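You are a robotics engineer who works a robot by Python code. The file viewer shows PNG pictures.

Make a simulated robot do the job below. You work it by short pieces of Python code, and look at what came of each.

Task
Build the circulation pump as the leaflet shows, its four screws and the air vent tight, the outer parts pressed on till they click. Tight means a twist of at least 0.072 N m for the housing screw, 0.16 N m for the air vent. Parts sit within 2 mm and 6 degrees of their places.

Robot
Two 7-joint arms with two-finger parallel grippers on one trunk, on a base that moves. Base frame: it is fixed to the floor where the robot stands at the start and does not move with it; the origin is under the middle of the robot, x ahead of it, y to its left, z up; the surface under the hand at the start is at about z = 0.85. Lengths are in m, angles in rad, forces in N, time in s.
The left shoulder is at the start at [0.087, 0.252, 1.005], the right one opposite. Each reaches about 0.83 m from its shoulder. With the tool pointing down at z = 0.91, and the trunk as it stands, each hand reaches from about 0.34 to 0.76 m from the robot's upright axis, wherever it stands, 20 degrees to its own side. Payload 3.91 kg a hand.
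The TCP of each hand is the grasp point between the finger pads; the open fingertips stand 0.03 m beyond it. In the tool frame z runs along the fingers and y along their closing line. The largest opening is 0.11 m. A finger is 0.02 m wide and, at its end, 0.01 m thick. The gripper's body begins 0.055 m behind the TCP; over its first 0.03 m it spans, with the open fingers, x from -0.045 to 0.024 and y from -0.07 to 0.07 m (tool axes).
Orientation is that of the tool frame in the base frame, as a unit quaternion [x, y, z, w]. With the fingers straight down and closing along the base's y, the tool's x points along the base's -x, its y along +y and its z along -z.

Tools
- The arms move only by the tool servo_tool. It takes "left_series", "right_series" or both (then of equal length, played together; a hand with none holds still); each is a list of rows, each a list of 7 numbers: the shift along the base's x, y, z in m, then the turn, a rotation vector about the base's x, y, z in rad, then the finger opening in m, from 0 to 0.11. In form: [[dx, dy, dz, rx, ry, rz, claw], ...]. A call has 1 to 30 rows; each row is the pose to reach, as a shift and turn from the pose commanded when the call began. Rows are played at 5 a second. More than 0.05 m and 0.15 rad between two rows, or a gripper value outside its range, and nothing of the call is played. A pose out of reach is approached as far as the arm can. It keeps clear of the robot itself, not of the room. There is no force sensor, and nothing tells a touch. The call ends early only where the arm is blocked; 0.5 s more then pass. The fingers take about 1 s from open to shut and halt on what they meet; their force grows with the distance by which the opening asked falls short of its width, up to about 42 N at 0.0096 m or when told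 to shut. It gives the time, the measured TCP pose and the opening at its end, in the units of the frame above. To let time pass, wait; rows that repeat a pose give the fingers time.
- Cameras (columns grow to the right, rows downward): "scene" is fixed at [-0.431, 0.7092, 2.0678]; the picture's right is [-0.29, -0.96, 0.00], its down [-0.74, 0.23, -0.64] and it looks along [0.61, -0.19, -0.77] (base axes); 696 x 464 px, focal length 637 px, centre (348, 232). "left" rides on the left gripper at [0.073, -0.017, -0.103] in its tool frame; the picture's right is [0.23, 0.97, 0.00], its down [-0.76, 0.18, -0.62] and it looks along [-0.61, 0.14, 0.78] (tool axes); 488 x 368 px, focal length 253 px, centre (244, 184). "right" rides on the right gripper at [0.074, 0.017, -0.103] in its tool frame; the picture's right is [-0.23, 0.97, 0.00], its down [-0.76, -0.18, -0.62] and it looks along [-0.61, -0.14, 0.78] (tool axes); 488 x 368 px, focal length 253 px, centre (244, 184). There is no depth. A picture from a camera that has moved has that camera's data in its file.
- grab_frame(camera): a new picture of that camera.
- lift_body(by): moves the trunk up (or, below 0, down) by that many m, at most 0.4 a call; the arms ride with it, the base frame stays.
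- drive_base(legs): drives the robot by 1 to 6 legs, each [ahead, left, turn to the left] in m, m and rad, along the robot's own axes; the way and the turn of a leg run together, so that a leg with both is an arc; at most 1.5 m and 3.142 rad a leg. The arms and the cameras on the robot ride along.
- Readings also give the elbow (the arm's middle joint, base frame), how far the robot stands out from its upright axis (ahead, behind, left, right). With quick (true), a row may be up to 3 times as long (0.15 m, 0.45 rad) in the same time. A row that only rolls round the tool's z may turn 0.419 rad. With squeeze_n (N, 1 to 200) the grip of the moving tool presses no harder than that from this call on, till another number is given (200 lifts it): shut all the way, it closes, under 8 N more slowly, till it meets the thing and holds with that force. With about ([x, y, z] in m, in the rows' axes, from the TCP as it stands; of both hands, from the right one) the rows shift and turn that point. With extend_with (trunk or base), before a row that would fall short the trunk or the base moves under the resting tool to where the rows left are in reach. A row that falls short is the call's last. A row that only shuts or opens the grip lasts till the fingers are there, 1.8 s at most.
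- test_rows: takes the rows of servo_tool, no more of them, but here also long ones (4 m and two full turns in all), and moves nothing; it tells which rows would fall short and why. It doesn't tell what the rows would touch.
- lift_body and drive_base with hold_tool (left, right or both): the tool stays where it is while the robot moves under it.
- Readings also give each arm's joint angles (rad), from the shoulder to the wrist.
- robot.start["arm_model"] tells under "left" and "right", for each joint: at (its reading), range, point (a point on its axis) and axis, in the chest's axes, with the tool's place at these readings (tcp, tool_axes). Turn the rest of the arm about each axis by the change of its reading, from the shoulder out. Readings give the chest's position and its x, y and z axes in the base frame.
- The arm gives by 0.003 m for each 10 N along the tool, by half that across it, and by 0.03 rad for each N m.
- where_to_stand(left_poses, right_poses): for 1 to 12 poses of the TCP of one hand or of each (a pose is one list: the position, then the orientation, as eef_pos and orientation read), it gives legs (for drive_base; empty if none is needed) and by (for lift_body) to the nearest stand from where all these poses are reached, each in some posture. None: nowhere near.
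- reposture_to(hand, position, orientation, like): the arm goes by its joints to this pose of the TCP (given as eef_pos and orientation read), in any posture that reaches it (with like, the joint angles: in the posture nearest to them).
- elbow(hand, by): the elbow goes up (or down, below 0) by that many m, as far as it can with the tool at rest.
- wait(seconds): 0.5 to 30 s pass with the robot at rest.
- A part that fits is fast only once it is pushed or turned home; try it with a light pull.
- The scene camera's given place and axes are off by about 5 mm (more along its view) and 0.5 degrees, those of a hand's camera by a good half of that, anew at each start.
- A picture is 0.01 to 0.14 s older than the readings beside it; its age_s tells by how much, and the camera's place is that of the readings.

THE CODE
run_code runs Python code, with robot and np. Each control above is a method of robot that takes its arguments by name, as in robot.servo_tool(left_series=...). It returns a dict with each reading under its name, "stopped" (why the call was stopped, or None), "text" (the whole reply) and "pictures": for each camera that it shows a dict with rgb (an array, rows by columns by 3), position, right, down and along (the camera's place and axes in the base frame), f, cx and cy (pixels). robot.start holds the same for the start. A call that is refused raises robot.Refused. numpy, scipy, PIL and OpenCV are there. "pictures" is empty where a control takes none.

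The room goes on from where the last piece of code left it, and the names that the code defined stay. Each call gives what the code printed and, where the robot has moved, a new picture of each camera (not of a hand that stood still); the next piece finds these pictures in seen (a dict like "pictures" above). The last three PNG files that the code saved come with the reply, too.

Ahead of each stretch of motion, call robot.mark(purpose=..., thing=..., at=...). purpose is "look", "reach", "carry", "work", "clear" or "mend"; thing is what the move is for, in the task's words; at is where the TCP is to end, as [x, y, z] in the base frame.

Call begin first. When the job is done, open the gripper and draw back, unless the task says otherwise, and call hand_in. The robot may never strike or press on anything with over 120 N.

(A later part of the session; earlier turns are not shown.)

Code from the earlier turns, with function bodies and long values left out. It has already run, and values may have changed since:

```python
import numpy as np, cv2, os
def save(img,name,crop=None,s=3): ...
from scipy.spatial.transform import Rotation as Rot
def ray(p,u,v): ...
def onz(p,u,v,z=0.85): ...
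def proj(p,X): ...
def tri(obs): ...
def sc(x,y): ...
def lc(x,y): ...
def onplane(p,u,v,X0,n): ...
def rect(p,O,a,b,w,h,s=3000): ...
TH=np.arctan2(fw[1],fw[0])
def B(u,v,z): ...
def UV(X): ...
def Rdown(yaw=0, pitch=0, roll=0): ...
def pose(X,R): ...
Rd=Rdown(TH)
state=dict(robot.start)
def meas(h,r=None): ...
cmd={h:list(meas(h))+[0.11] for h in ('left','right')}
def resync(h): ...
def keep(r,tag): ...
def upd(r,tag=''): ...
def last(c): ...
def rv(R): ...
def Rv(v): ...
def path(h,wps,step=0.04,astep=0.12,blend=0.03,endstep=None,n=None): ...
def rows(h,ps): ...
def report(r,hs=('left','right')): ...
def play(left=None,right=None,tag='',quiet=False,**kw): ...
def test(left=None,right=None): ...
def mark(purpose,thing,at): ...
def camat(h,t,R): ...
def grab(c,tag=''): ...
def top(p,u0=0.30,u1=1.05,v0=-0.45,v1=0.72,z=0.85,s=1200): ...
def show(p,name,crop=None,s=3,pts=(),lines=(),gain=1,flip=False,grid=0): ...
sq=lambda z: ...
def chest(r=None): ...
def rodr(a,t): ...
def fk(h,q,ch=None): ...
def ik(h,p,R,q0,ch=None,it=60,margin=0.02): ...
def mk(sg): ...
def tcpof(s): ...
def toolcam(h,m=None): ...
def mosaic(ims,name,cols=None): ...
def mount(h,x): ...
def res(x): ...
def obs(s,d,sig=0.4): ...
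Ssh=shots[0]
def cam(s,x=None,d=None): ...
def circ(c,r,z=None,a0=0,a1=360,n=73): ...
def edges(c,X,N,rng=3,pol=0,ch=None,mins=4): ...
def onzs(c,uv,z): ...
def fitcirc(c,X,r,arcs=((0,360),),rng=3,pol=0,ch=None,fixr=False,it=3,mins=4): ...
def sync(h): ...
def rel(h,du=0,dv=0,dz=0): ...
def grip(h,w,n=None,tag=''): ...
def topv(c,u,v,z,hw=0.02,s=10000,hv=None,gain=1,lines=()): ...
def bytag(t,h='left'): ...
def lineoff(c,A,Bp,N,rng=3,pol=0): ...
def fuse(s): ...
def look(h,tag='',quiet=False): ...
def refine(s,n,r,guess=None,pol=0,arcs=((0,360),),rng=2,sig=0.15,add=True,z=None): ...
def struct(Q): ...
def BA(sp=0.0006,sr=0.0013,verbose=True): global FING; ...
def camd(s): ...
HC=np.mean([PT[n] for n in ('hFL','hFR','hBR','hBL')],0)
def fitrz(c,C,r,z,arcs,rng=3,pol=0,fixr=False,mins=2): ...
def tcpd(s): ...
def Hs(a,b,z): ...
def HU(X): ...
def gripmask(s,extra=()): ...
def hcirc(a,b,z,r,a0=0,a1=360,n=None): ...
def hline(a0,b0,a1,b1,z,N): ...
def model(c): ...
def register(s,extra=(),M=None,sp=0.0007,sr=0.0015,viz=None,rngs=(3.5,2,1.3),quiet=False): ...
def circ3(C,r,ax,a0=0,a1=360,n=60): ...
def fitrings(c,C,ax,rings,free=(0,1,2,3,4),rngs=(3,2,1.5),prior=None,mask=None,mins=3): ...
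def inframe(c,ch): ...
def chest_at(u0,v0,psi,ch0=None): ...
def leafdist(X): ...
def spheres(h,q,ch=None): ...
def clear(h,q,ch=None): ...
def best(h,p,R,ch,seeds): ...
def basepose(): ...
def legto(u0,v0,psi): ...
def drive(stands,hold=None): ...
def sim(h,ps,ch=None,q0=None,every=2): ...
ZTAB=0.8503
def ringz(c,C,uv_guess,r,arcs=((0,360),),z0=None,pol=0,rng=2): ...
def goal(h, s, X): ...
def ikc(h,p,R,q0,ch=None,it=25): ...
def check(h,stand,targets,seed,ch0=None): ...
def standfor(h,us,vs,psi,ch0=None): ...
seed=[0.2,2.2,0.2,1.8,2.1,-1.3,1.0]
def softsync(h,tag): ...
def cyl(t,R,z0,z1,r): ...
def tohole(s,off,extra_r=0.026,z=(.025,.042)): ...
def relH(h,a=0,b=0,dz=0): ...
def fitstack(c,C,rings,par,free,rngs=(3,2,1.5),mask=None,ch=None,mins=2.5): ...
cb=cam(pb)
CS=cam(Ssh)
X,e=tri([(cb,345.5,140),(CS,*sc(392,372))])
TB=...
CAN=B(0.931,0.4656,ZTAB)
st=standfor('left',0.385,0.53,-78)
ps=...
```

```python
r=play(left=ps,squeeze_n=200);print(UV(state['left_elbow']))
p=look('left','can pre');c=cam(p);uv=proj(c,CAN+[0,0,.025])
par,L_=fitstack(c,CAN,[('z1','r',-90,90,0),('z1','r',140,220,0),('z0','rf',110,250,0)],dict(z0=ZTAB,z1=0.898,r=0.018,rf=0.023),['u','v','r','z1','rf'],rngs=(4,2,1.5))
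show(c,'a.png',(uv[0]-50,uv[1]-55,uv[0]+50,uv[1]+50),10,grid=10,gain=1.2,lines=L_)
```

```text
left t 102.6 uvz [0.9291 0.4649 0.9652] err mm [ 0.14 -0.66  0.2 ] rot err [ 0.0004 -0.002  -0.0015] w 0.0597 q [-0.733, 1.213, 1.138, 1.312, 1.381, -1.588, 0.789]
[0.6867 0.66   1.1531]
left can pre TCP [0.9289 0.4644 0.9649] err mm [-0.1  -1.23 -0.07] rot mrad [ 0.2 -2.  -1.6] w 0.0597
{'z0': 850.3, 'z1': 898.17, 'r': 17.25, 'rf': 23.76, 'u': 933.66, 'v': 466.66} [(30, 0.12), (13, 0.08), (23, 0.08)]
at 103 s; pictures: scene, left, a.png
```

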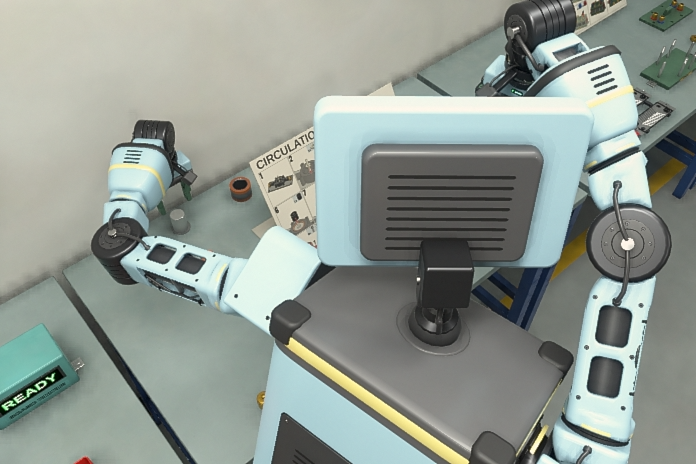

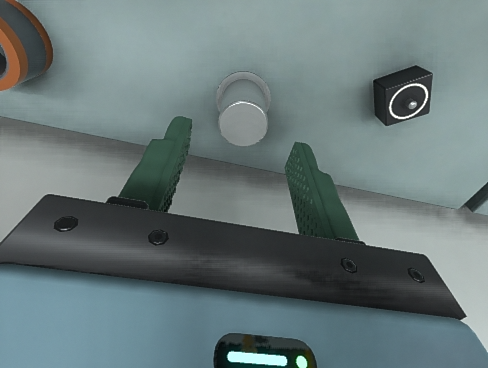

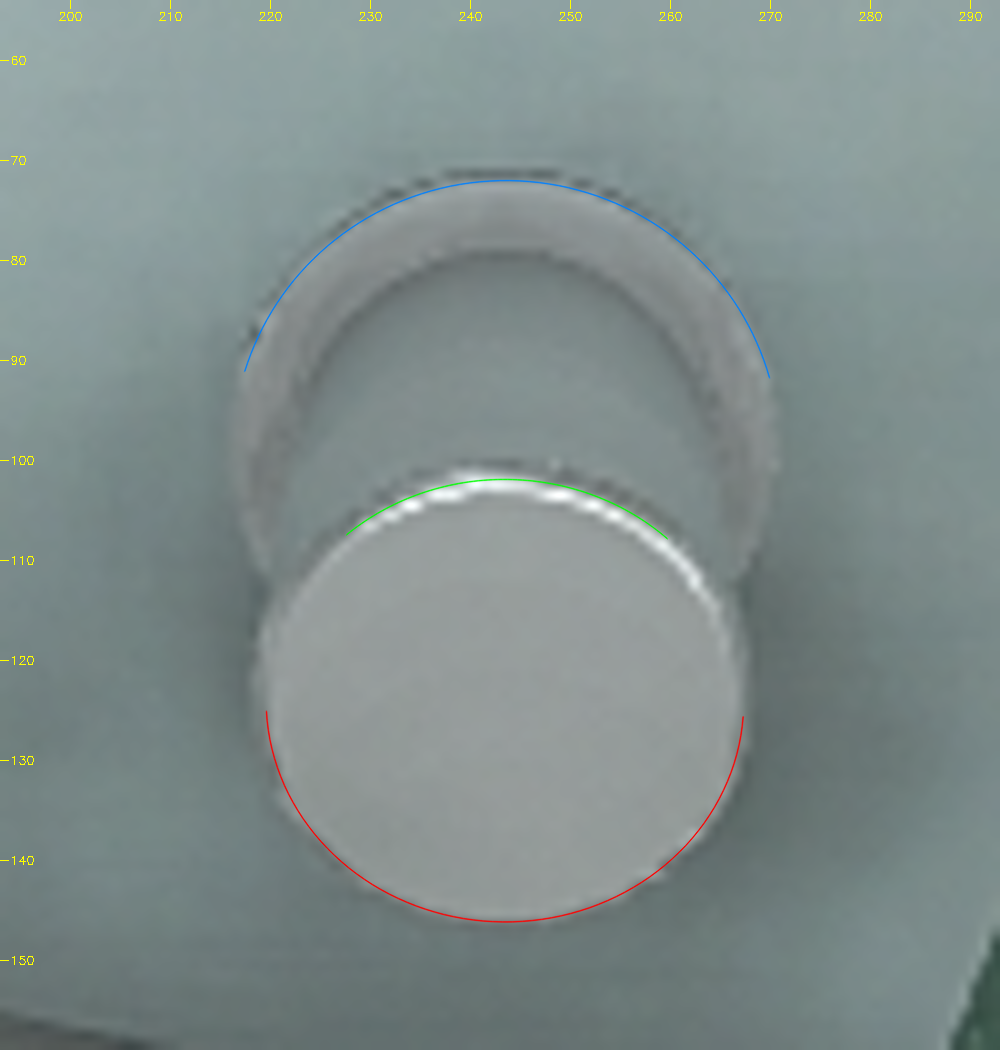

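```python
par,L_=fitstack(c,B(par['u'],par['v'],0),[('z1','r1',-80,80,0),('z1','r1',140,220,0),('zf','rf',110,250,-1),('zf','r',120,240,1)],dict(zf=ZTAB+.002,z1=0.898,r=0.018,r1=0.0173,rf=0.0233),['u','v','r','r1','z1','rf'],rngs=(2,1.5))
pcan=p
g=goal('left',p,B(par['u'],par['v'],ZTAB+0.05));mark('reach','rotor can (step 8)',g)
r=play(left=path('left',[(g+[0,0,0.04],None,0.05),(g,None,None)],step=0.025,endstep=0.006),quiet=True)
grip('left',0.0,18)
p=look('left','can gripped');c=cam(p);t,R=tcpd(p)
rgC=[('z1','r1',-40,40,0),('z1','r1',140,220,0),('zf','rf',135,225,-1),('zf','r',140,220,1)]
pa,L_=fitstack(c,t,rgC,par,['u','v','zf','z1'],rngs=(4,2,1.5));offC=R.T@(B(pa['u'],pa['v'],pa['zf']-.002)-t);print(offC)
show(c,'a.png',(190,90,295,215),8,gain=1.3,lines=L_)
```

```text
{'zf': 852.3, 'z1': 899.58, 'r': 18.3, 'r1': 17.09, 'rf': 23.59, 'u': 933.01, 'v': 466.43} [(26, 0.15), (13, 0.1), (23, 0.05), (20, 0.08)]
left t 105.3 uvz [0.9356 0.4695 0.8999] err mm [ 2.45  1.86 -0.47] rot err [-0.0011 -0.0043 -0.0015] w 0.0358 q [-0.672, 1.23, 0.897, 1.22, 1.429, -1.4, 0.75]
left can gripped TCP [0.9348 0.4693 0.8999] err mm [ 1.7   1.63 -0.52] rot mrad [-0.4 -2.9 -1.5] w 0.0358
{'zf': 845.38, 'z1': 897.18, 'r': 18.3, 'r1': 17.09, 'rf': 23.59, 'u': 934.88, 'v': 469.76} [(12, 0.19), (13, 0.06), (15, 0.11), (13, 0.23)]
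[0.0001 0.0005 0.0565]
at 105 s; pictures: scene, left, a.png
```

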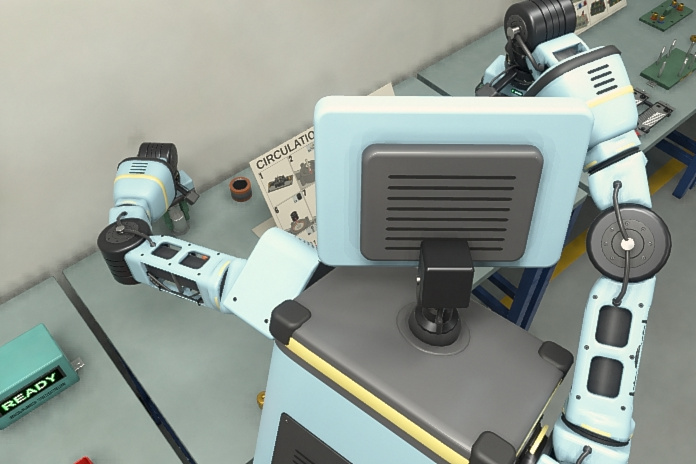

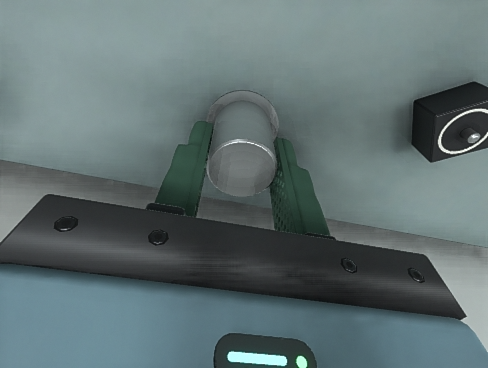

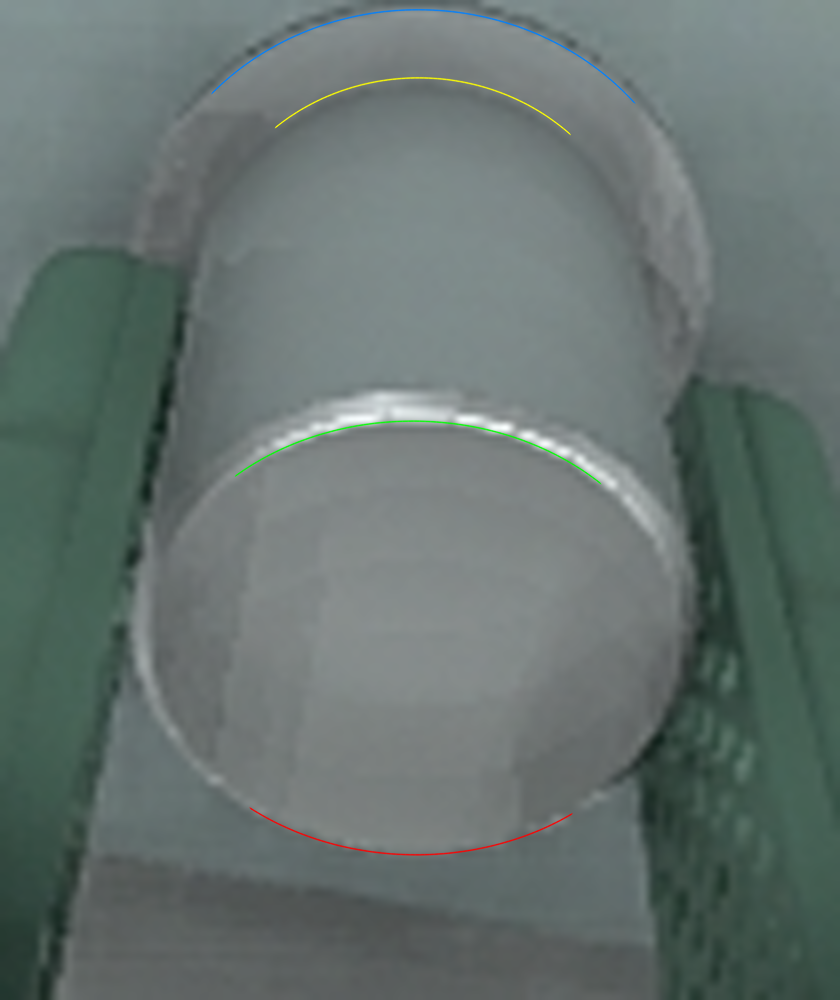

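```python
rgC=[('z1','r1',-40,40,0),('z1','r1',140,220,-0),('zf','rf',125,235,-1),('zf','r',140,220,1)]
pa,L_=fitstack(c,t,rgC,par,['u','v','z1'],rngs=(4,2,1.5));offC=R.T@(B(pa['u'],pa['v'],ZTAB)-t);print(offC)
mark('carry','rotor can (step 8)',Hs(0,0,0.94))
a0=offC[0]
ps=path('left',[(rel('left',0,0,0.06),None,None),(B(0.78,0.47,1.03),None,None),(B(0.68,0.41,1.045),None,None),(B(0.60,0.28,1.04),None,None),(Hs(a0-0.001,0,1.025),None,None),(Hs(a0-0.001,0,0.983),None,None)],blend=0.04,endstep=0.005)
test(left=ps)
r=play(left=ps)
p=look('left','can over');t,R=register(p,extra=[cyl(p['_t'],p['_R'],0,.052,.025)]);c=camd(p)
pc=dict(par,zf=t[2]-offC[2]+.002,z1=t[2]-offC[2]+pa['z1']-ZTAB)
pa2,L_=fitstack(c,t+R@offC,rgC,pc,['u','v'],rngs=(3,2,1.5));X=B(pa2['u'],pa2['v'],pa2['zf']-.002);print(R.T@(X-t),HU(X)*1e3)
show(c,'a.png',(180,55,305,205),7,gain=1.3,lines=L_)
```

```text
{'zf': 852.3, 'z1': 899.63, 'r': 18.3, 'r1': 17.09, 'rf': 23.59, 'u': 932.67, 'v': 469.21} [(12, 0.13), (5, 0.75), (18, 0.07), (13, 0.06)]
[ 0.0023 -0.0001  0.0495]
every row is in reach
STOPPED stopped in row 15 (right hand): the arm was blocked (arm near the robot's body); the commanded pose is now the measured one
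t: 108.7
left_eef_pos: [0.4309, 0.5037, 1.0393]
left_orientation: [-0.208, 0.978, 0.002, 0.001]
left_width: 0.0358
left_joint angles: [-0.696, 1.574, 1.066, 2.29, 1.611, -1.621, 2.091]
left_elbow: [0.4316, 0.8098, 1.2144]
right_eef_pos: [0.2116, 0.2419, 1.4098]
right_orientation: [0.456, 0.889, -0.016, 0.026]
right_width: 0.1096
right_joint angles: [2.693, -0.202, -1.525, 0.737, -0.949, 2.012, -2.046]
right_elbow: [-0.0582, 0.2231, 1.4445]
left joints allow a turn about the tool's z of: [5.061, -0.873]
trunk travel left (down, up): [-0.467, 0.047]
robot x, y, heading: [-0.0847, 0.5229, -0.947]
stands out: [0.445, 0.28, 0.653, 0.316]
chest position: [-0.0729, 0.5098, 1.2177]
chest axes: [[0.5546, -0.7748, -0.3035], [0.813, 0.5822, -0.0008], [0.1773, -0.2464, 0.9528]]
stopped in row 15 (right hand): the arm was blocked (arm near the robot's body); the commanded pose is now the measured one
left t 108.7 uvz [0.5985 0.285  1.0393] err mm [107.41 108.94  56.3 ] rot err [ 0.0043 -0.0011  0.0005] w 0.0358 q [-0.696, 1.574, 1.066, 2.29, 1.611, -1.621, 2.091]
left can over TCP [0.5981 0.2846 1.0388] err mm [107.1  108.46  55.77] rot mrad [ 4.  -2.5 -1.1] w 0.0358
reg can over d [ 0.87 -0.07  0.07] [-0.08 -0.73  0.25] sd [0.29 0.33 0.7 ] inl 23 / 23 med 0.07 TCP H [ 108.05  109.59 1038.84] tilt [ 3.9 -3.2 -0.8]
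{'zf': 991.3, 'z1': 1038.62, 'r': 18.3, 'r1': 17.09, 'rf': 23.59, 'u': 596.96, 'v': 284.48} [(11, 0.45), (7, 0.08), (17, 0.14), (13, 0.09)]
[ 0.0022 -0.0002  0.0495] [105.9992 109.5561 989.2958]
at 109 s; pictures: scene, left, a.png
```

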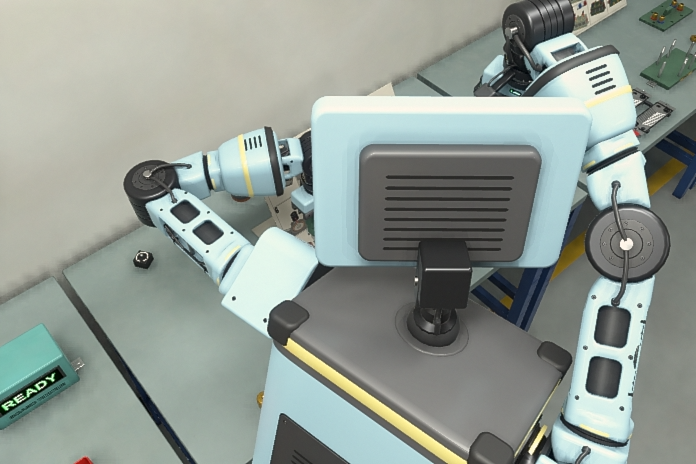

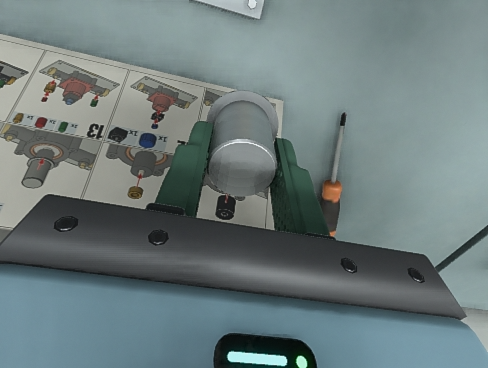

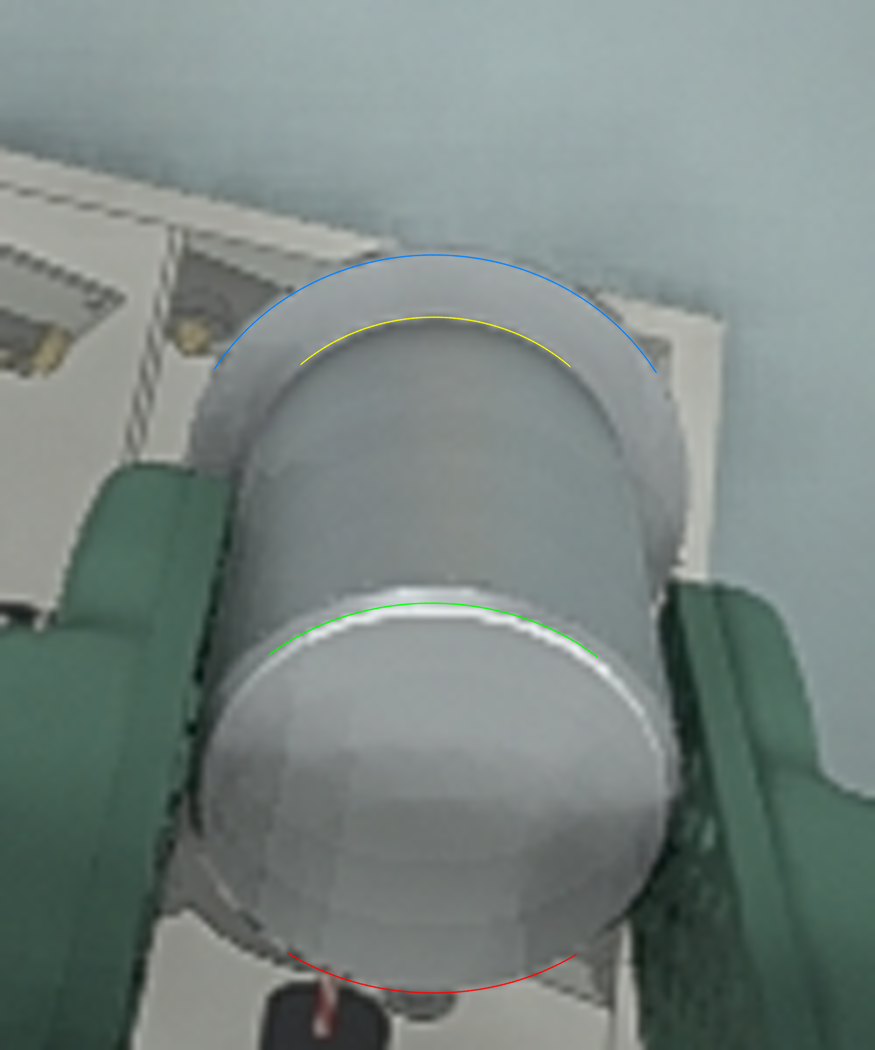

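```python
softsync('left','blocked');softsync('right','blocked')
def RF(x,y,z):
    X,h=basepose();return X+Rot.from_euler('z',h).apply([x,y,z])
hd=basepose()[1]
psR=path('right',[(RF(0.46,-0.04,1.36),Rdown(hd),None),(RF(0.42,-0.22,1.12),None,None)],blend=0.08)
ps=path('left',[(Hs(a0-0.001,0,1.025),Rd,None),(Hs(a0-0.001,0,0.983),None,None)],blend=0.03,endstep=0.005)
sim('right',psR);r=test(left=ps+[ps[-1]]*(len(psR)-len(ps)),right=psR)
if 'every row is in reach' in r['text']:
    mark('mend','rotor can (step 8)',Hs(a0,0,0.983))
    r=play(left=ps,right=psR)
    p=look('left','can over');t,R=register(p,extra=[cyl(p['_t'],p['_R'],0,.052,.025)]);c=camd(p)
    pc=dict(par,zf=t[2]-offC[2]+.002,z1=t[2]-offC[2]+pa['z1']-ZTAB)
    pa2,L_=fitstack(c,t+R@offC,rgC,pc,['u','v'],rngs=(3,2,1.5));X=B(pa2['u'],pa2['v'],pa2['zf']-.002);print(R.T@(X-t),HU(X)*1e3)
    show(c,'a.png',(180,55,305,205),7,gain=1.3,lines=L_)
```

```text
left blocked TCP [0.5981 0.2846 1.0388] err mm [107.1  108.46  55.77] rot mrad [ 4.  -2.5 -1.1] w 0.0358
right blocked TCP [0.2918 0.1348 1.4107] err mm [2.18 3.03 0.44] rot mrad [-2.8  2.   0.2] w 0.1096
[0.2785 0.1241 1.4043] e 0.0 clear [ 0.547 17.     0.647] elbow [0.0206 0.2222 1.4463] [ 2.69 -0.15 -1.56  0.81 -0.93  1.99 -2.04]
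[0.2241 0.0819 1.3762] e 0.0 clear [ 0.579 12.     0.701] elbow [-0.0375  0.186   1.4351] [ 2.61  0.05 -1.58  1.01 -0.95  1.94 -2.06]
[0.1708 0.0569 1.3324] e 0.0 clear [ 0.602 12.     0.754] elbow [-0.0996  0.1609  1.4152] [ 2.55  0.24 -1.61  1.25 -0.98  1.87 -2.06]
[0.1222 0.0546 1.272 ] e 0.0 clear [ 0.613 12.     0.802] elbow [-0.1624  0.1487  1.3883] [ 2.48  0.44 -1.65  1.54 -1.03  1.76 -2.01]
[0.0741 0.0552 1.2095] e 0.0 clear [ 0.623 12.     0.85 ] elbow [-0.2173  0.1476  1.3565] [ 2.42  0.62 -1.7   1.77 -1.11  1.67 -1.99]
[0.027  0.0559 1.1481] e 0.0 clear [ 0.633 12.     0.897] elbow [-0.2647  0.1558  1.3228] [ 2.35  0.78 -1.76  1.94 -1.21  1.59 -2.01]
[0.0054 0.0562 1.12  ] e 0.0 clear [ 0.638 12.     0.919] elbow [-0.2844  0.1624  1.307 ] [ 2.31  0.85 -1.8   2.   -1.27  1.55 -2.03]
every row is in reach
left t 111.7 uvz [0.4914 0.1751 0.9827] err mm [ 0.36 -1.04 -0.3 ] rot err [0.002  0.0004 0.0005] w 0.0358 q [-0.869, 2.152, 0.969, 2.112, 1.621, -1.236, 2.417]
right t 111.7 uvz [0.004  0.0544 1.1201] err mm [-1.41 -1.77  0.1 ] rot err [ 0.      0.     -0.0018] w 0.1096 q [2.332, 0.855, -1.817, 1.997, -1.265, 1.543, -2.04]
left can over TCP [0.4913 0.1748 0.983 ] err mm [ 0.23 -1.25  0.01] rot mrad [ 2.2 -1.6 -0. ] w 0.0358
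reg can over d [ 0.4  -0.32 -0.46] [-0.03  0.33 -0.67] sd [0.12 0.12 0.13] inl 231 / 249 med 0.12 TCP H [  1.93  -1.56 982.55] tilt [ 2.2 -1.2 -0.7]
{'zf': 935.0, 'z1': 982.33, 'r': 18.3, 'r1': 17.09, 'rf': 23.59, 'u': 489.61, 'v': 174.51} [(11, 0.12), (10, 0.17), (17, 0.21), (13, 0.1)]
[ 0.0021 -0.0001  0.0495] [ -0.1296  -1.5933 933.    ]
at 112 s; pictures: scene, right, left, a.png
```

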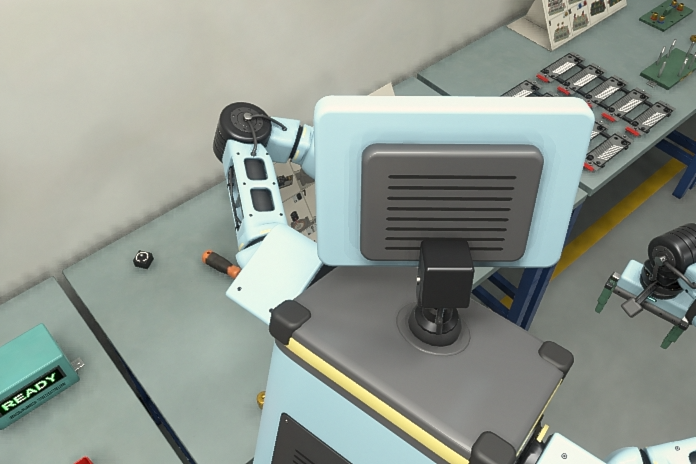

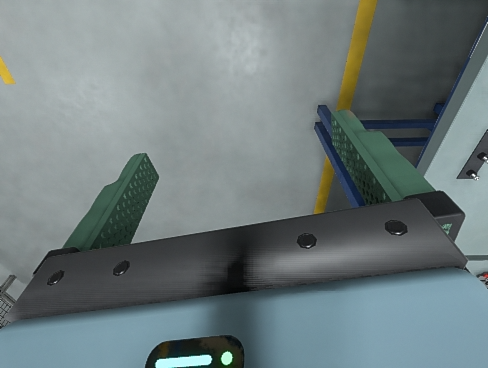

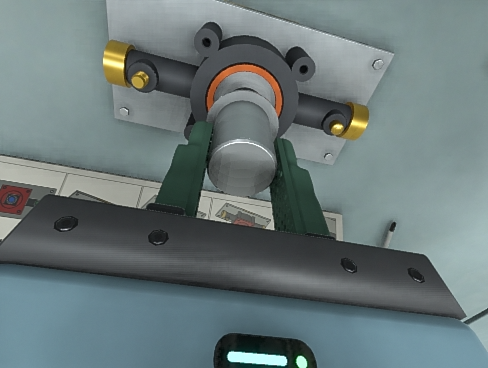

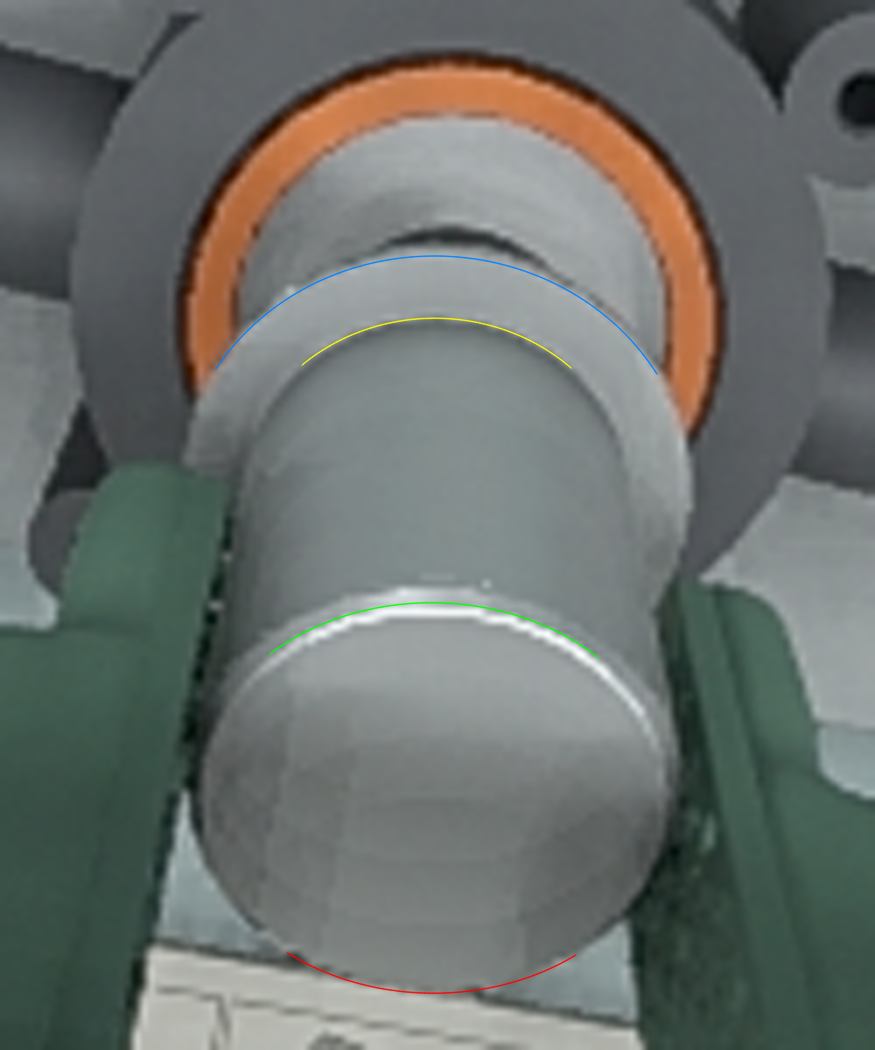

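```python
mark('carry','rotor can (step 8)',Hs(0,0,0.94))
def canfit(p):
    t,R=register(p,extra=[cyl(p['_t'],p['_R'],0,.052,.025)]);c=camd(p)
    pc=dict(par,zf=t[2]-offC[2]+.002,z1=t[2]-offC[2]+pa['z1']-ZTAB)
    pa2,L_=fitstack(c,t+R@offC,rgC,pc,['u','v'],rngs=(3,2,1.5));X=B(pa2['u'],pa2['v'],pa2['zf']-.002);print(R.T@(X-t),HU(X)*1e3,'cmd',HU(cmd['left'][0])*1e3)
    return t,R,X,L_
r=play(left=path('left',[(relH('left',-0.0003,0.0014,-0.003),None,None),(relH('left',-0.0003,0.0014,-0.014),None,None)],step=0.004,endstep=0.004,blend=0.001),quiet=True)
p=look('left','can on');t,R,X,L_=canfit(p)
if t[2]-cmd['left'][0][2]<0.0015 and np.linalg.norm(R.T@(X-t)-offC)<0.0008:
    r=play(left=path('left',[(relH('left',0,0,-0.0225),None,None)],step=0.01,endstep=0.004),quiet=True)
    p=look('left','can low');t,R,X,L_=canfit(p)
c=camd(p)
po_,L2=fitstack(c,HC,[('z','ro',100,260,-1),('z','ri',115,245,1)],dict(z=0.8937,ro=.0288,ri=.0239),['u','v','ri'],ch=(1,0,-1));print(HU(B(po_['u'],po_['v'],0))*1e3)
show(c,'a.png',(180,70,305,205),7,gain=1.3,lines=L_+L2)
```

```text
left can on TCP [0.4904 0.1752 0.968 ] err mm [-0.32 -2.29 -0.96] rot mrad [ 4.9 -1.  -0.6] w 0.0358
reg can on d [ 0.32  0.33 -0.16] [-0.72  0.13  0.07] sd [0.1  0.11 0.13] inl 220 / 247 med 0.16 TCP H [  1.01  -0.56 967.88] tilt [ 4.2 -0.9 -0.6]
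{'zf': 920.33, 'z1': 967.66, 'r': 18.3, 'r1': 17.09, 'rf': 23.59, 'u': 488.53, 'v': 175.54} [(13, 0.18), (10, 0.31), (18, 0.11), (13, 0.18)]
[ 0.0023 -0.0002  0.0495] [ -1.2188  -0.5811 918.3322] cmd [  0.9837   1.4    969.    ]
left can low TCP [0.4919 0.1759 0.9476] err mm [ 1.11 -1.62  1.08] rot mrad [ 2.8 -0.9  0.1] w 0.0358
reg can low d [-0.34 -0.17 -1.17] [-0.37  0.75  0.13] sd [0.08 0.09 0.11] inl 210 / 245 med 0.17 TCP H [  1.77  -0.38 946.41] tilt [ 2.4 -0.2  0.2]
{'zf': 898.86, 'z1': 946.19, 'r': 18.3, 'r1': 17.09, 'rf': 23.59, 'u': 489.25, 'v': 175.62} [(13, 0.11), (11, 0.37), (18, 0.09), (13, 0.21)]
[ 0.0023 -0.0002  0.0495] [ -0.5044  -0.4964 896.8585] cmd [  0.9837   1.4    946.5   ]
{'z': 893.7, 'ro': 28.8, 'ri': 24.1, 'u': 489.12, 'v': 176.07} [(26, 0.03), (21, 0.05)]
[-0.6326 -0.0452  0.    ]
at 114 s; pictures: scene, left, a.png
```

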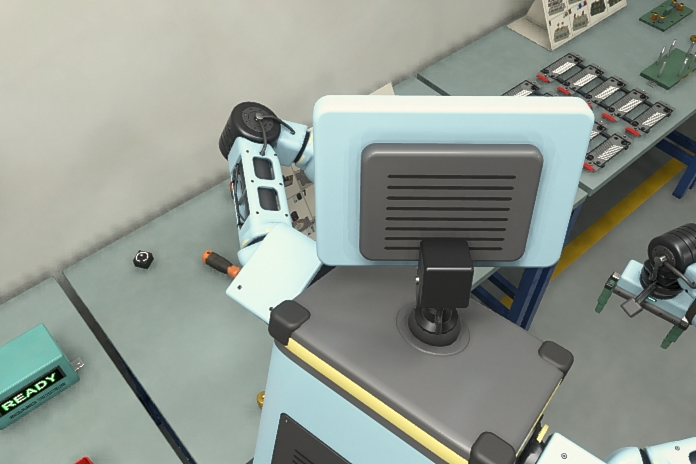

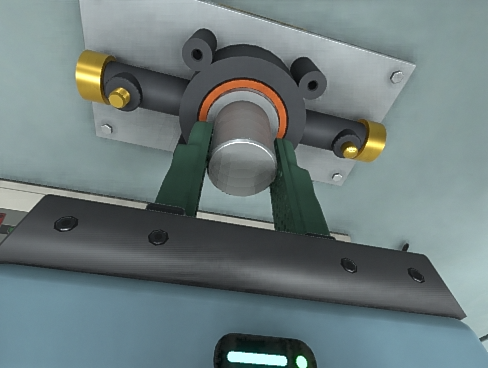

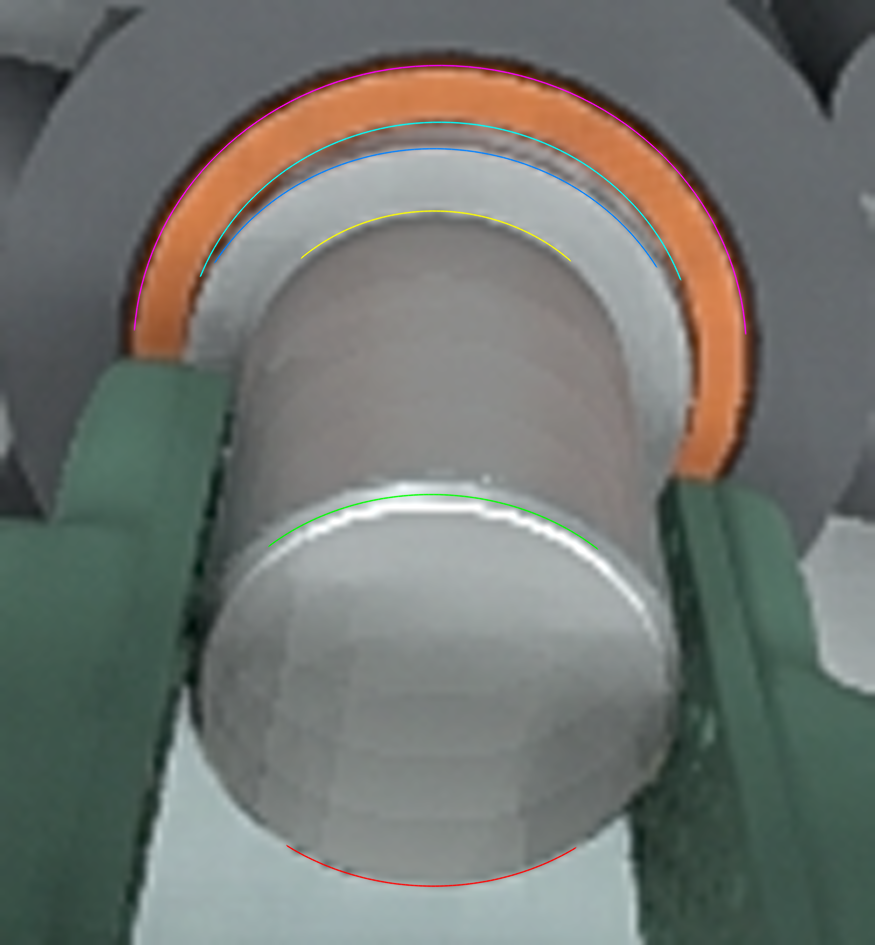

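```python
r=play(left=path('left',[(relH('left',-0.0001,0.0005,-0.0015),None,None),(relH('left',-0.0001,0.0005,-0.0075),None,None)],step=0.002,endstep=0.002,blend=0.0005),quiet=True)
p=look('left','can seated');t,R,X,L_=canfit(p);c=camd(p)
po_,L2=fitstack(c,HC,[('z','ro',100,260,-1),('z','ri',115,245,1)],dict(z=0.8937,ro=.0288,ri=.0239),['u','v','ri'],ch=(1,0,-1));print(HU(B(po_['u'],po_['v'],0))*1e3)
show(c,'a.png',(180,70,305,205),7,gain=1.3)
```

```text
left can seated TCP [0.4902 0.1773 0.9443] err mm [-0.49 -0.74  5.34] rot mrad [ 2.1  1.  -0.1] w 0.0358
reg can seated d [ 0.47 -1.34 -0.62] [-1.59  0.4   0.22] sd [0.08 0.09 0.11] inl 210 / 241 med 0.18 TCP H [  0.89  -0.18 943.72] tilt [0.5 1.4 0.1]
{'zf': 896.18, 'z1': 943.5, 'r': 18.3, 'r1': 17.09, 'rf': 23.59, 'u': 488.33, 'v': 175.88} [(13, 0.07), (12, 0.45), (18, 0.08), (13, 0.16)]
[ 0.0022 -0.0001  0.0495] [ -1.4202  -0.2426 894.1765] cmd [  0.8837   1.9    939.    ]
{'z': 893.7, 'ro': 28.8, 'ri': 24.17, 'u': 489.13, 'v': 176.07} [(26, 0.03), (21, 0.03)]
[-0.63   -0.0471  0.    ]
at 115 s; pictures: scene, a.png
```

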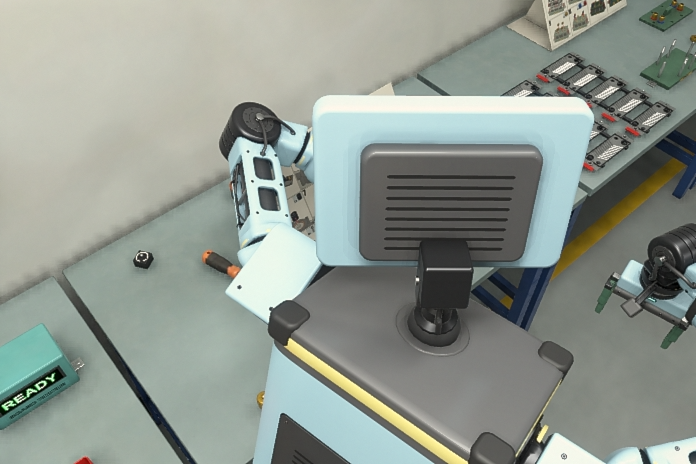

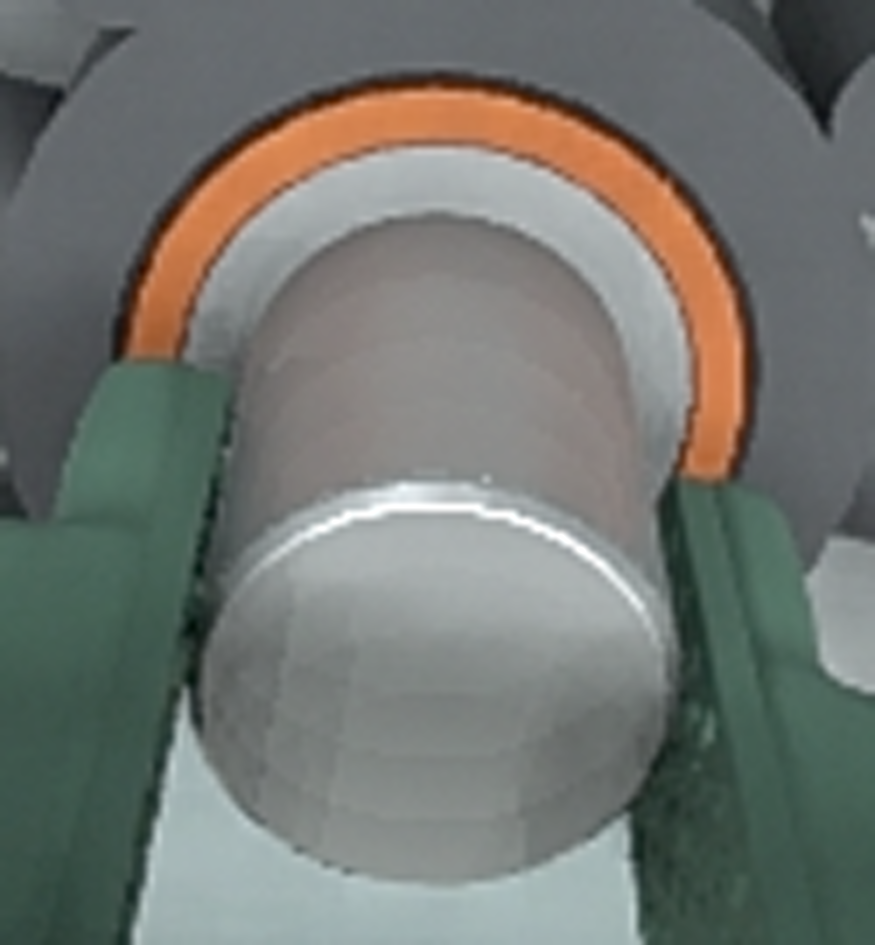

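```python
mark('mend','rotor can (step 8)',Hs(0.0017,0,0.94))
r=play(left=[(relH('left',0,0,0.005),cmd['left'][1],0),(relH('left',0.0006,0,0.0063),cmd['left'][1],0),(relH('left',0.0007,0,0.0055),cmd['left'][1],0)],quiet=True)
p=look('left','can eased');t,R,X,L_=canfit(p);c=camd(p)
po_,L2=fitstack(c,HC,[('z','ro',100,260,-1),('z','ri',115,245,1)],dict(z=0.8937,ro=.0288,ri=.0239),['u','v','ri'],ch=(1,0,-1));print(HU(B(po_['u'],po_['v'],0))*1e3)
show(c,'a.png',(190,70,295,140),11,gain=1.3)
```

```text
left can eased TCP [0.4918 0.178  0.9443] err mm [ 0.45  0.04 -0.21] rot mrad [ 2.8 -1.2  0.2] w 0.0358
reg can eased d [-0.26 -1.24 -0.58] [-0.61  0.48  0.07] sd [0.08 0.09 0.11] inl 205 / 242 med 0.19 TCP H [  1.79   0.7  943.71] tilt [ 2.1 -0.7  0.3]
{'zf': 896.16, 'z1': 943.49, 'r': 18.3, 'r1': 17.09, 'rf': 23.59, 'u': 489.19, 'v': 176.81} [(13, 0.06), (13, 0.65), (18, 0.27), (13, 0.06)]
[ 0.0024 -0.0001  0.0495] [ -0.5757   0.6929 894.16  ] cmd [  1.5837   1.9    944.5   ]
{'z': 893.7, 'ro': 28.8, 'ri': 24.05, 'u': 489.08, 'v': 176.1} [(26, 0.04), (21, 0.07)]
[-0.6766 -0.0116  0.    ]
at 116 s; pictures: scene, a.png
```

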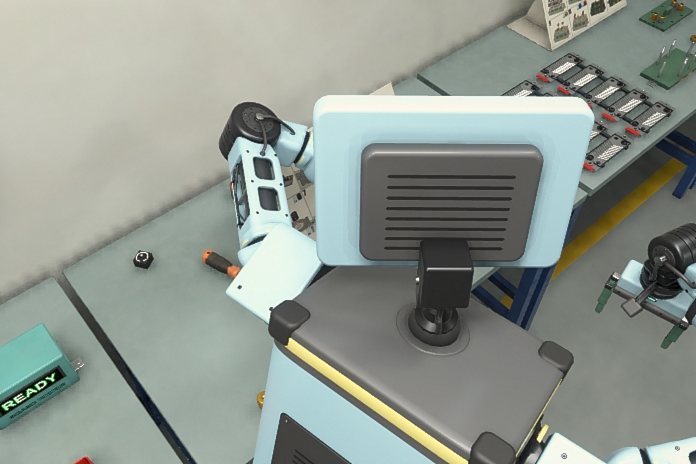

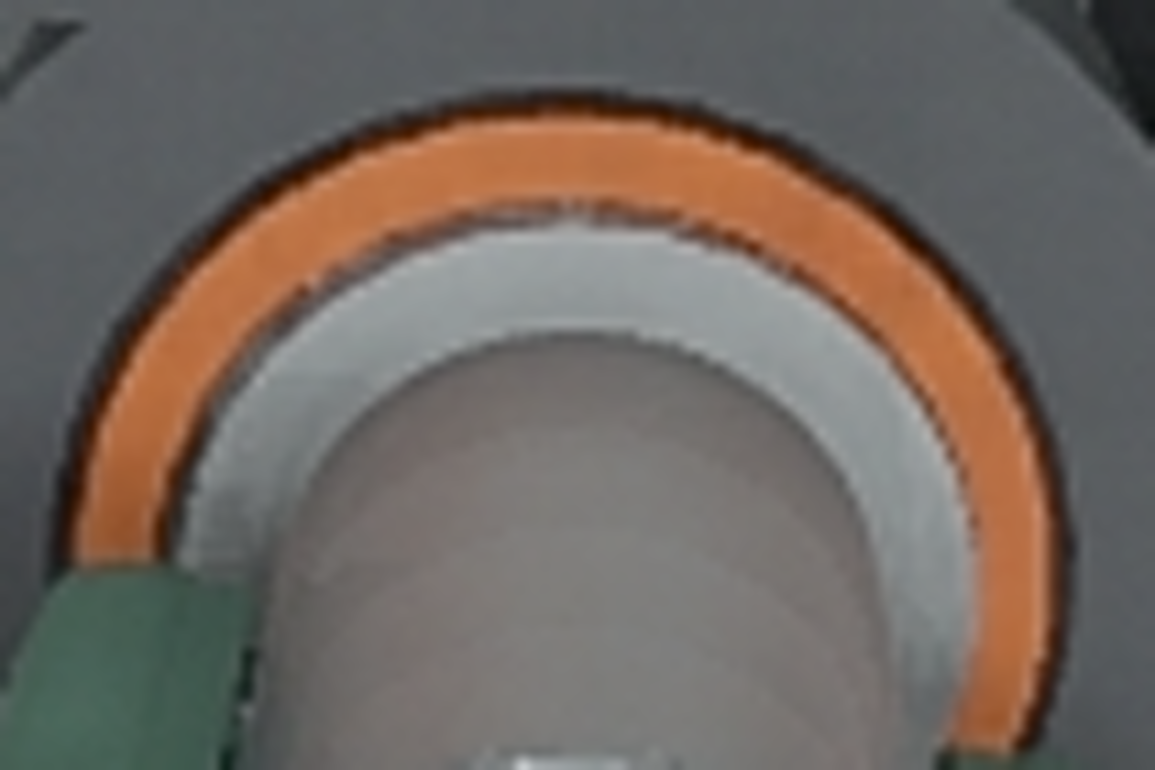

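```python
r=play(left=[(relH('left',0.0002,-0.0006,0),cmd['left'][1],0)]+[(relH('left',0.0002,-0.0007,-dz),cmd['left'][1],0) for dz in (0.0005,0.0015,0.003,0.0045)],quiet=True)
p=look('left','can seated2');t,R,X,L_=canfit(p);c=camd(p)
po_,L2=fitstack(c,HC,[('z','ro',100,260,-1),('z','ri',115,245,1)],dict(z=0.8937,ro=.0288,ri=.0239),['u','v','ri'],ch=(1,0,-1));print(HU(B(po_['u'],po_['v'],0))*1e3)
show(c,'a.png',(190,70,295,140),11,gain=1.3)
```

```text
left can seated2 TCP [0.4913 0.1752 0.9415] err mm [-0.21 -2.11  1.51] rot mrad [ 3.3 -1.7  0.6] w 0.0358
reg can seated2 d [ 0.45 -0.04 -1.05] [-0.42  0.47 -0.13] sd [0.08 0.08 0.1 ] inl 209 / 245 med 0.17 TCP H [  2.05  -0.95 940.46] tilt [ 2.9 -1.3  0.4]
{'zf': 892.92, 'z1': 940.24, 'r': 18.3, 'r1': 17.09, 'rf': 23.59, 'u': 489.43, 'v': 175.38} [(13, 0.11), (11, 0.7), (18, 0.11), (13, 0.08)]
[0.0024 0.0001 0.0495] [ -0.3143  -0.7319 890.9173] cmd [  1.7837   1.2    940.    ]
{'z': 893.7, 'ro': 28.8, 'ri': 24.08, 'u': 489.05, 'v': 175.76} [(26, 0.04), (21, 0.03)]
[-0.6976 -0.3518  0.    ]
at 118 s; pictures: scene, left, a.png
```

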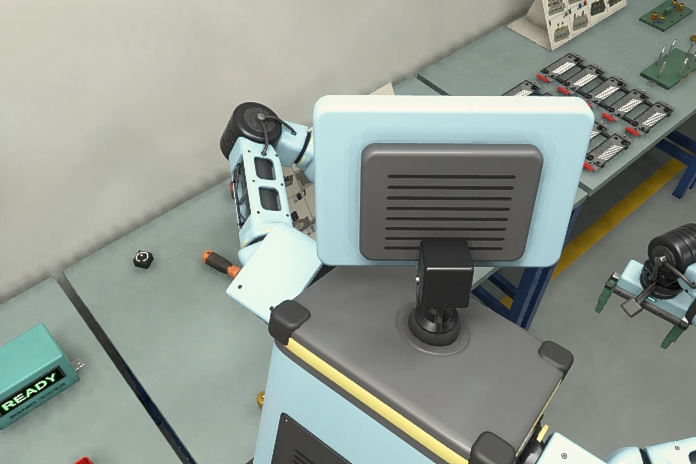

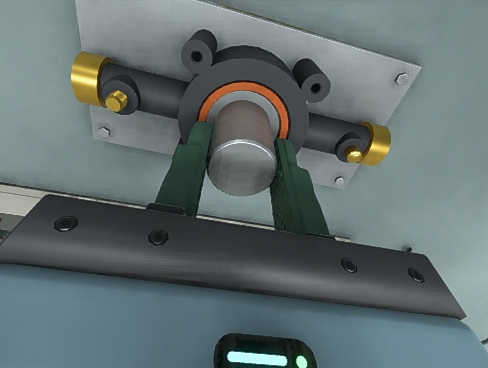

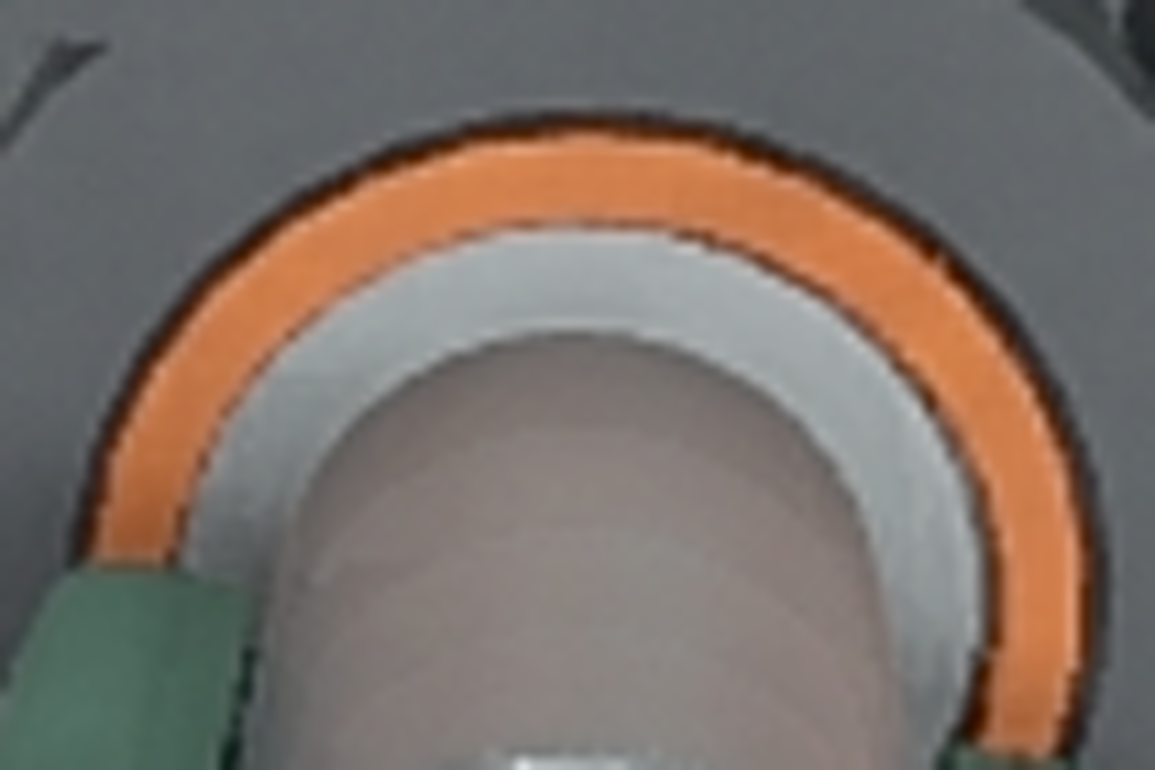

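```python
mark('clear','rotor can (step 8)',Hs(0,0,1.0))
grip('left',0.046)
r=play(left=path('left',[(rel('left',0,0,0.06),None,0.07)],step=0.03),quiet=True)
p2=look('left','can done');register(p2);c=camd(p2)
pc2,L_=fitstack(c,HC,[('z1','r1',-80,80,0),('z1','r1',140,220,0),('zf','r',120,240,1)],dict(par,zf=0.8925,z1=0.9398),['u','v','z1'],rngs=(2,1.5));print(HU(B(pc2['u'],pc2['v'],pc2['z1']))*1e3)
show(c,'a.png',(185,45,300,160),7,gain=1.3,lines=L_)
STA=B(0.925,0.283,ZTAB)
ps=path('left',[(B(0.56,0.19,1.09),None,None),(B(0.68,0.235,1.175),None,None),(B(0.86,0.275,1.175),None,0.075),(B(0.923,0.283,1.08),None,None),(B(0.923,0.283,0.96),None,None)],blend=0.05)
sim('left',ps+path('left',[(B(0.923,0.283,0.895),None,None)])[-1:]);test(left=ps)
```

```text
left t 118.1 uvz [0.4915 0.1756 0.9412] err mm [-0.04 -1.73  1.2 ] rot err [ 0.0028 -0.0035  0.0005] w 0.0457 q [-0.904, 2.206, 0.857, 2.086, 1.555, -1.108, 2.445]
left can done TCP [0.4909 0.1767 0.999 ] err mm [-0.67 -0.61 -1.  ] rot mrad [-0.1 -3.2  0.9] w 0.0698
reg can done d [-0.11 -0.47 -0.08] [-0.8  -0.17 -0.93] sd [0.14 0.14 0.14] inl 278 / 328 med 0.15 TCP H [  1.01   0.11 998.92] tilt [-0.9 -3.4  0. ]
{'zf': 892.5, 'z1': 939.3, 'r': 18.3, 'r1': 17.09, 'rf': 23.59, 'u': 489.97, 'v': 175.34} [(25, 0.44), (13, 0.07), (20, 0.06)]
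[  0.227   -0.7627 939.303 ]
[0.5023 0.1793 1.0142] e 0.0 clear [0.153 9.    0.251] elbow [0.691  0.4052 1.2976] [-0.73  2.14  0.89  2.12  1.7  -1.25  2.37]
[0.5487 0.1886 1.073 ] e 0.0 clear [ 0.147 17.     0.238] elbow [0.7052 0.452  1.3008] [-0.58  2.01  0.92  2.08  1.8  -1.43  2.2 ]
[0.6065 0.2075 1.123 ] e 0.0 clear [ 0.122 17.     0.228] elbow [0.7155 0.4954 1.2895] [-0.45  1.87  0.94  2.    1.83 -1.62  2.03]
[0.67   0.2303 1.1635] e 0.0 clear [ 0.088 17.     0.216] elbow [0.7201 0.5246 1.2747] [-0.35  1.77  0.96  1.86  1.82 -1.81  1.84]
[0.7438 0.2492 1.175 ] e 0.0 clear [ 0.039 17.     0.197] elbow [0.7222 0.5391 1.2612] [-0.31  1.71  0.97  1.67  1.73 -1.9   1.6 ]
[0.8214 0.2664 1.1745] e 0.0 clear [ 0.048 17.     0.132] elbow [0.7224 0.5394 1.2597] [-0.31  1.71  0.95  1.42  1.64 -1.91  1.33]
[0.8821 0.2778 1.141 ] e 0.0 clear [ 0.085 17.     0.071] elbow [0.7228 0.532  1.2584] [-0.39  1.73  0.91  1.2   1.61 -1.81  1.11]
[0.9176 0.2823 1.0725] e 0.0 clear [ 0.069 10.     0.035] elbow [0.724  0.5224 1.2487] [-0.55  1.74  0.84  1.06  1.68 -1.61  0.99]
[0.923  0.283  0.9959] e 0.0 clear [ 0.048 10.     0.03 ] elbow [0.725  0.5147 1.2349] [-0.73  1.75  0.78  1.04  1.79 -1.39  0.96]
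[0.923 0.283 0.96 ] e 0.0 clear [0.06 5.   0.03] elbow [0.7249 0.5063 1.2288] [-0.84  1.77  0.76  1.02  1.86 -1.28  0.94]
[0.923 0.283 0.895] e 0.0 clear [0.035 6.    0.03 ] elbow [0.7226 0.4802 1.2125] [-1.07  1.85  0.73  0.93  2.04 -1.1   0.87]
every row is in reach
at 119 s; pictures: scene, left, a.png
```

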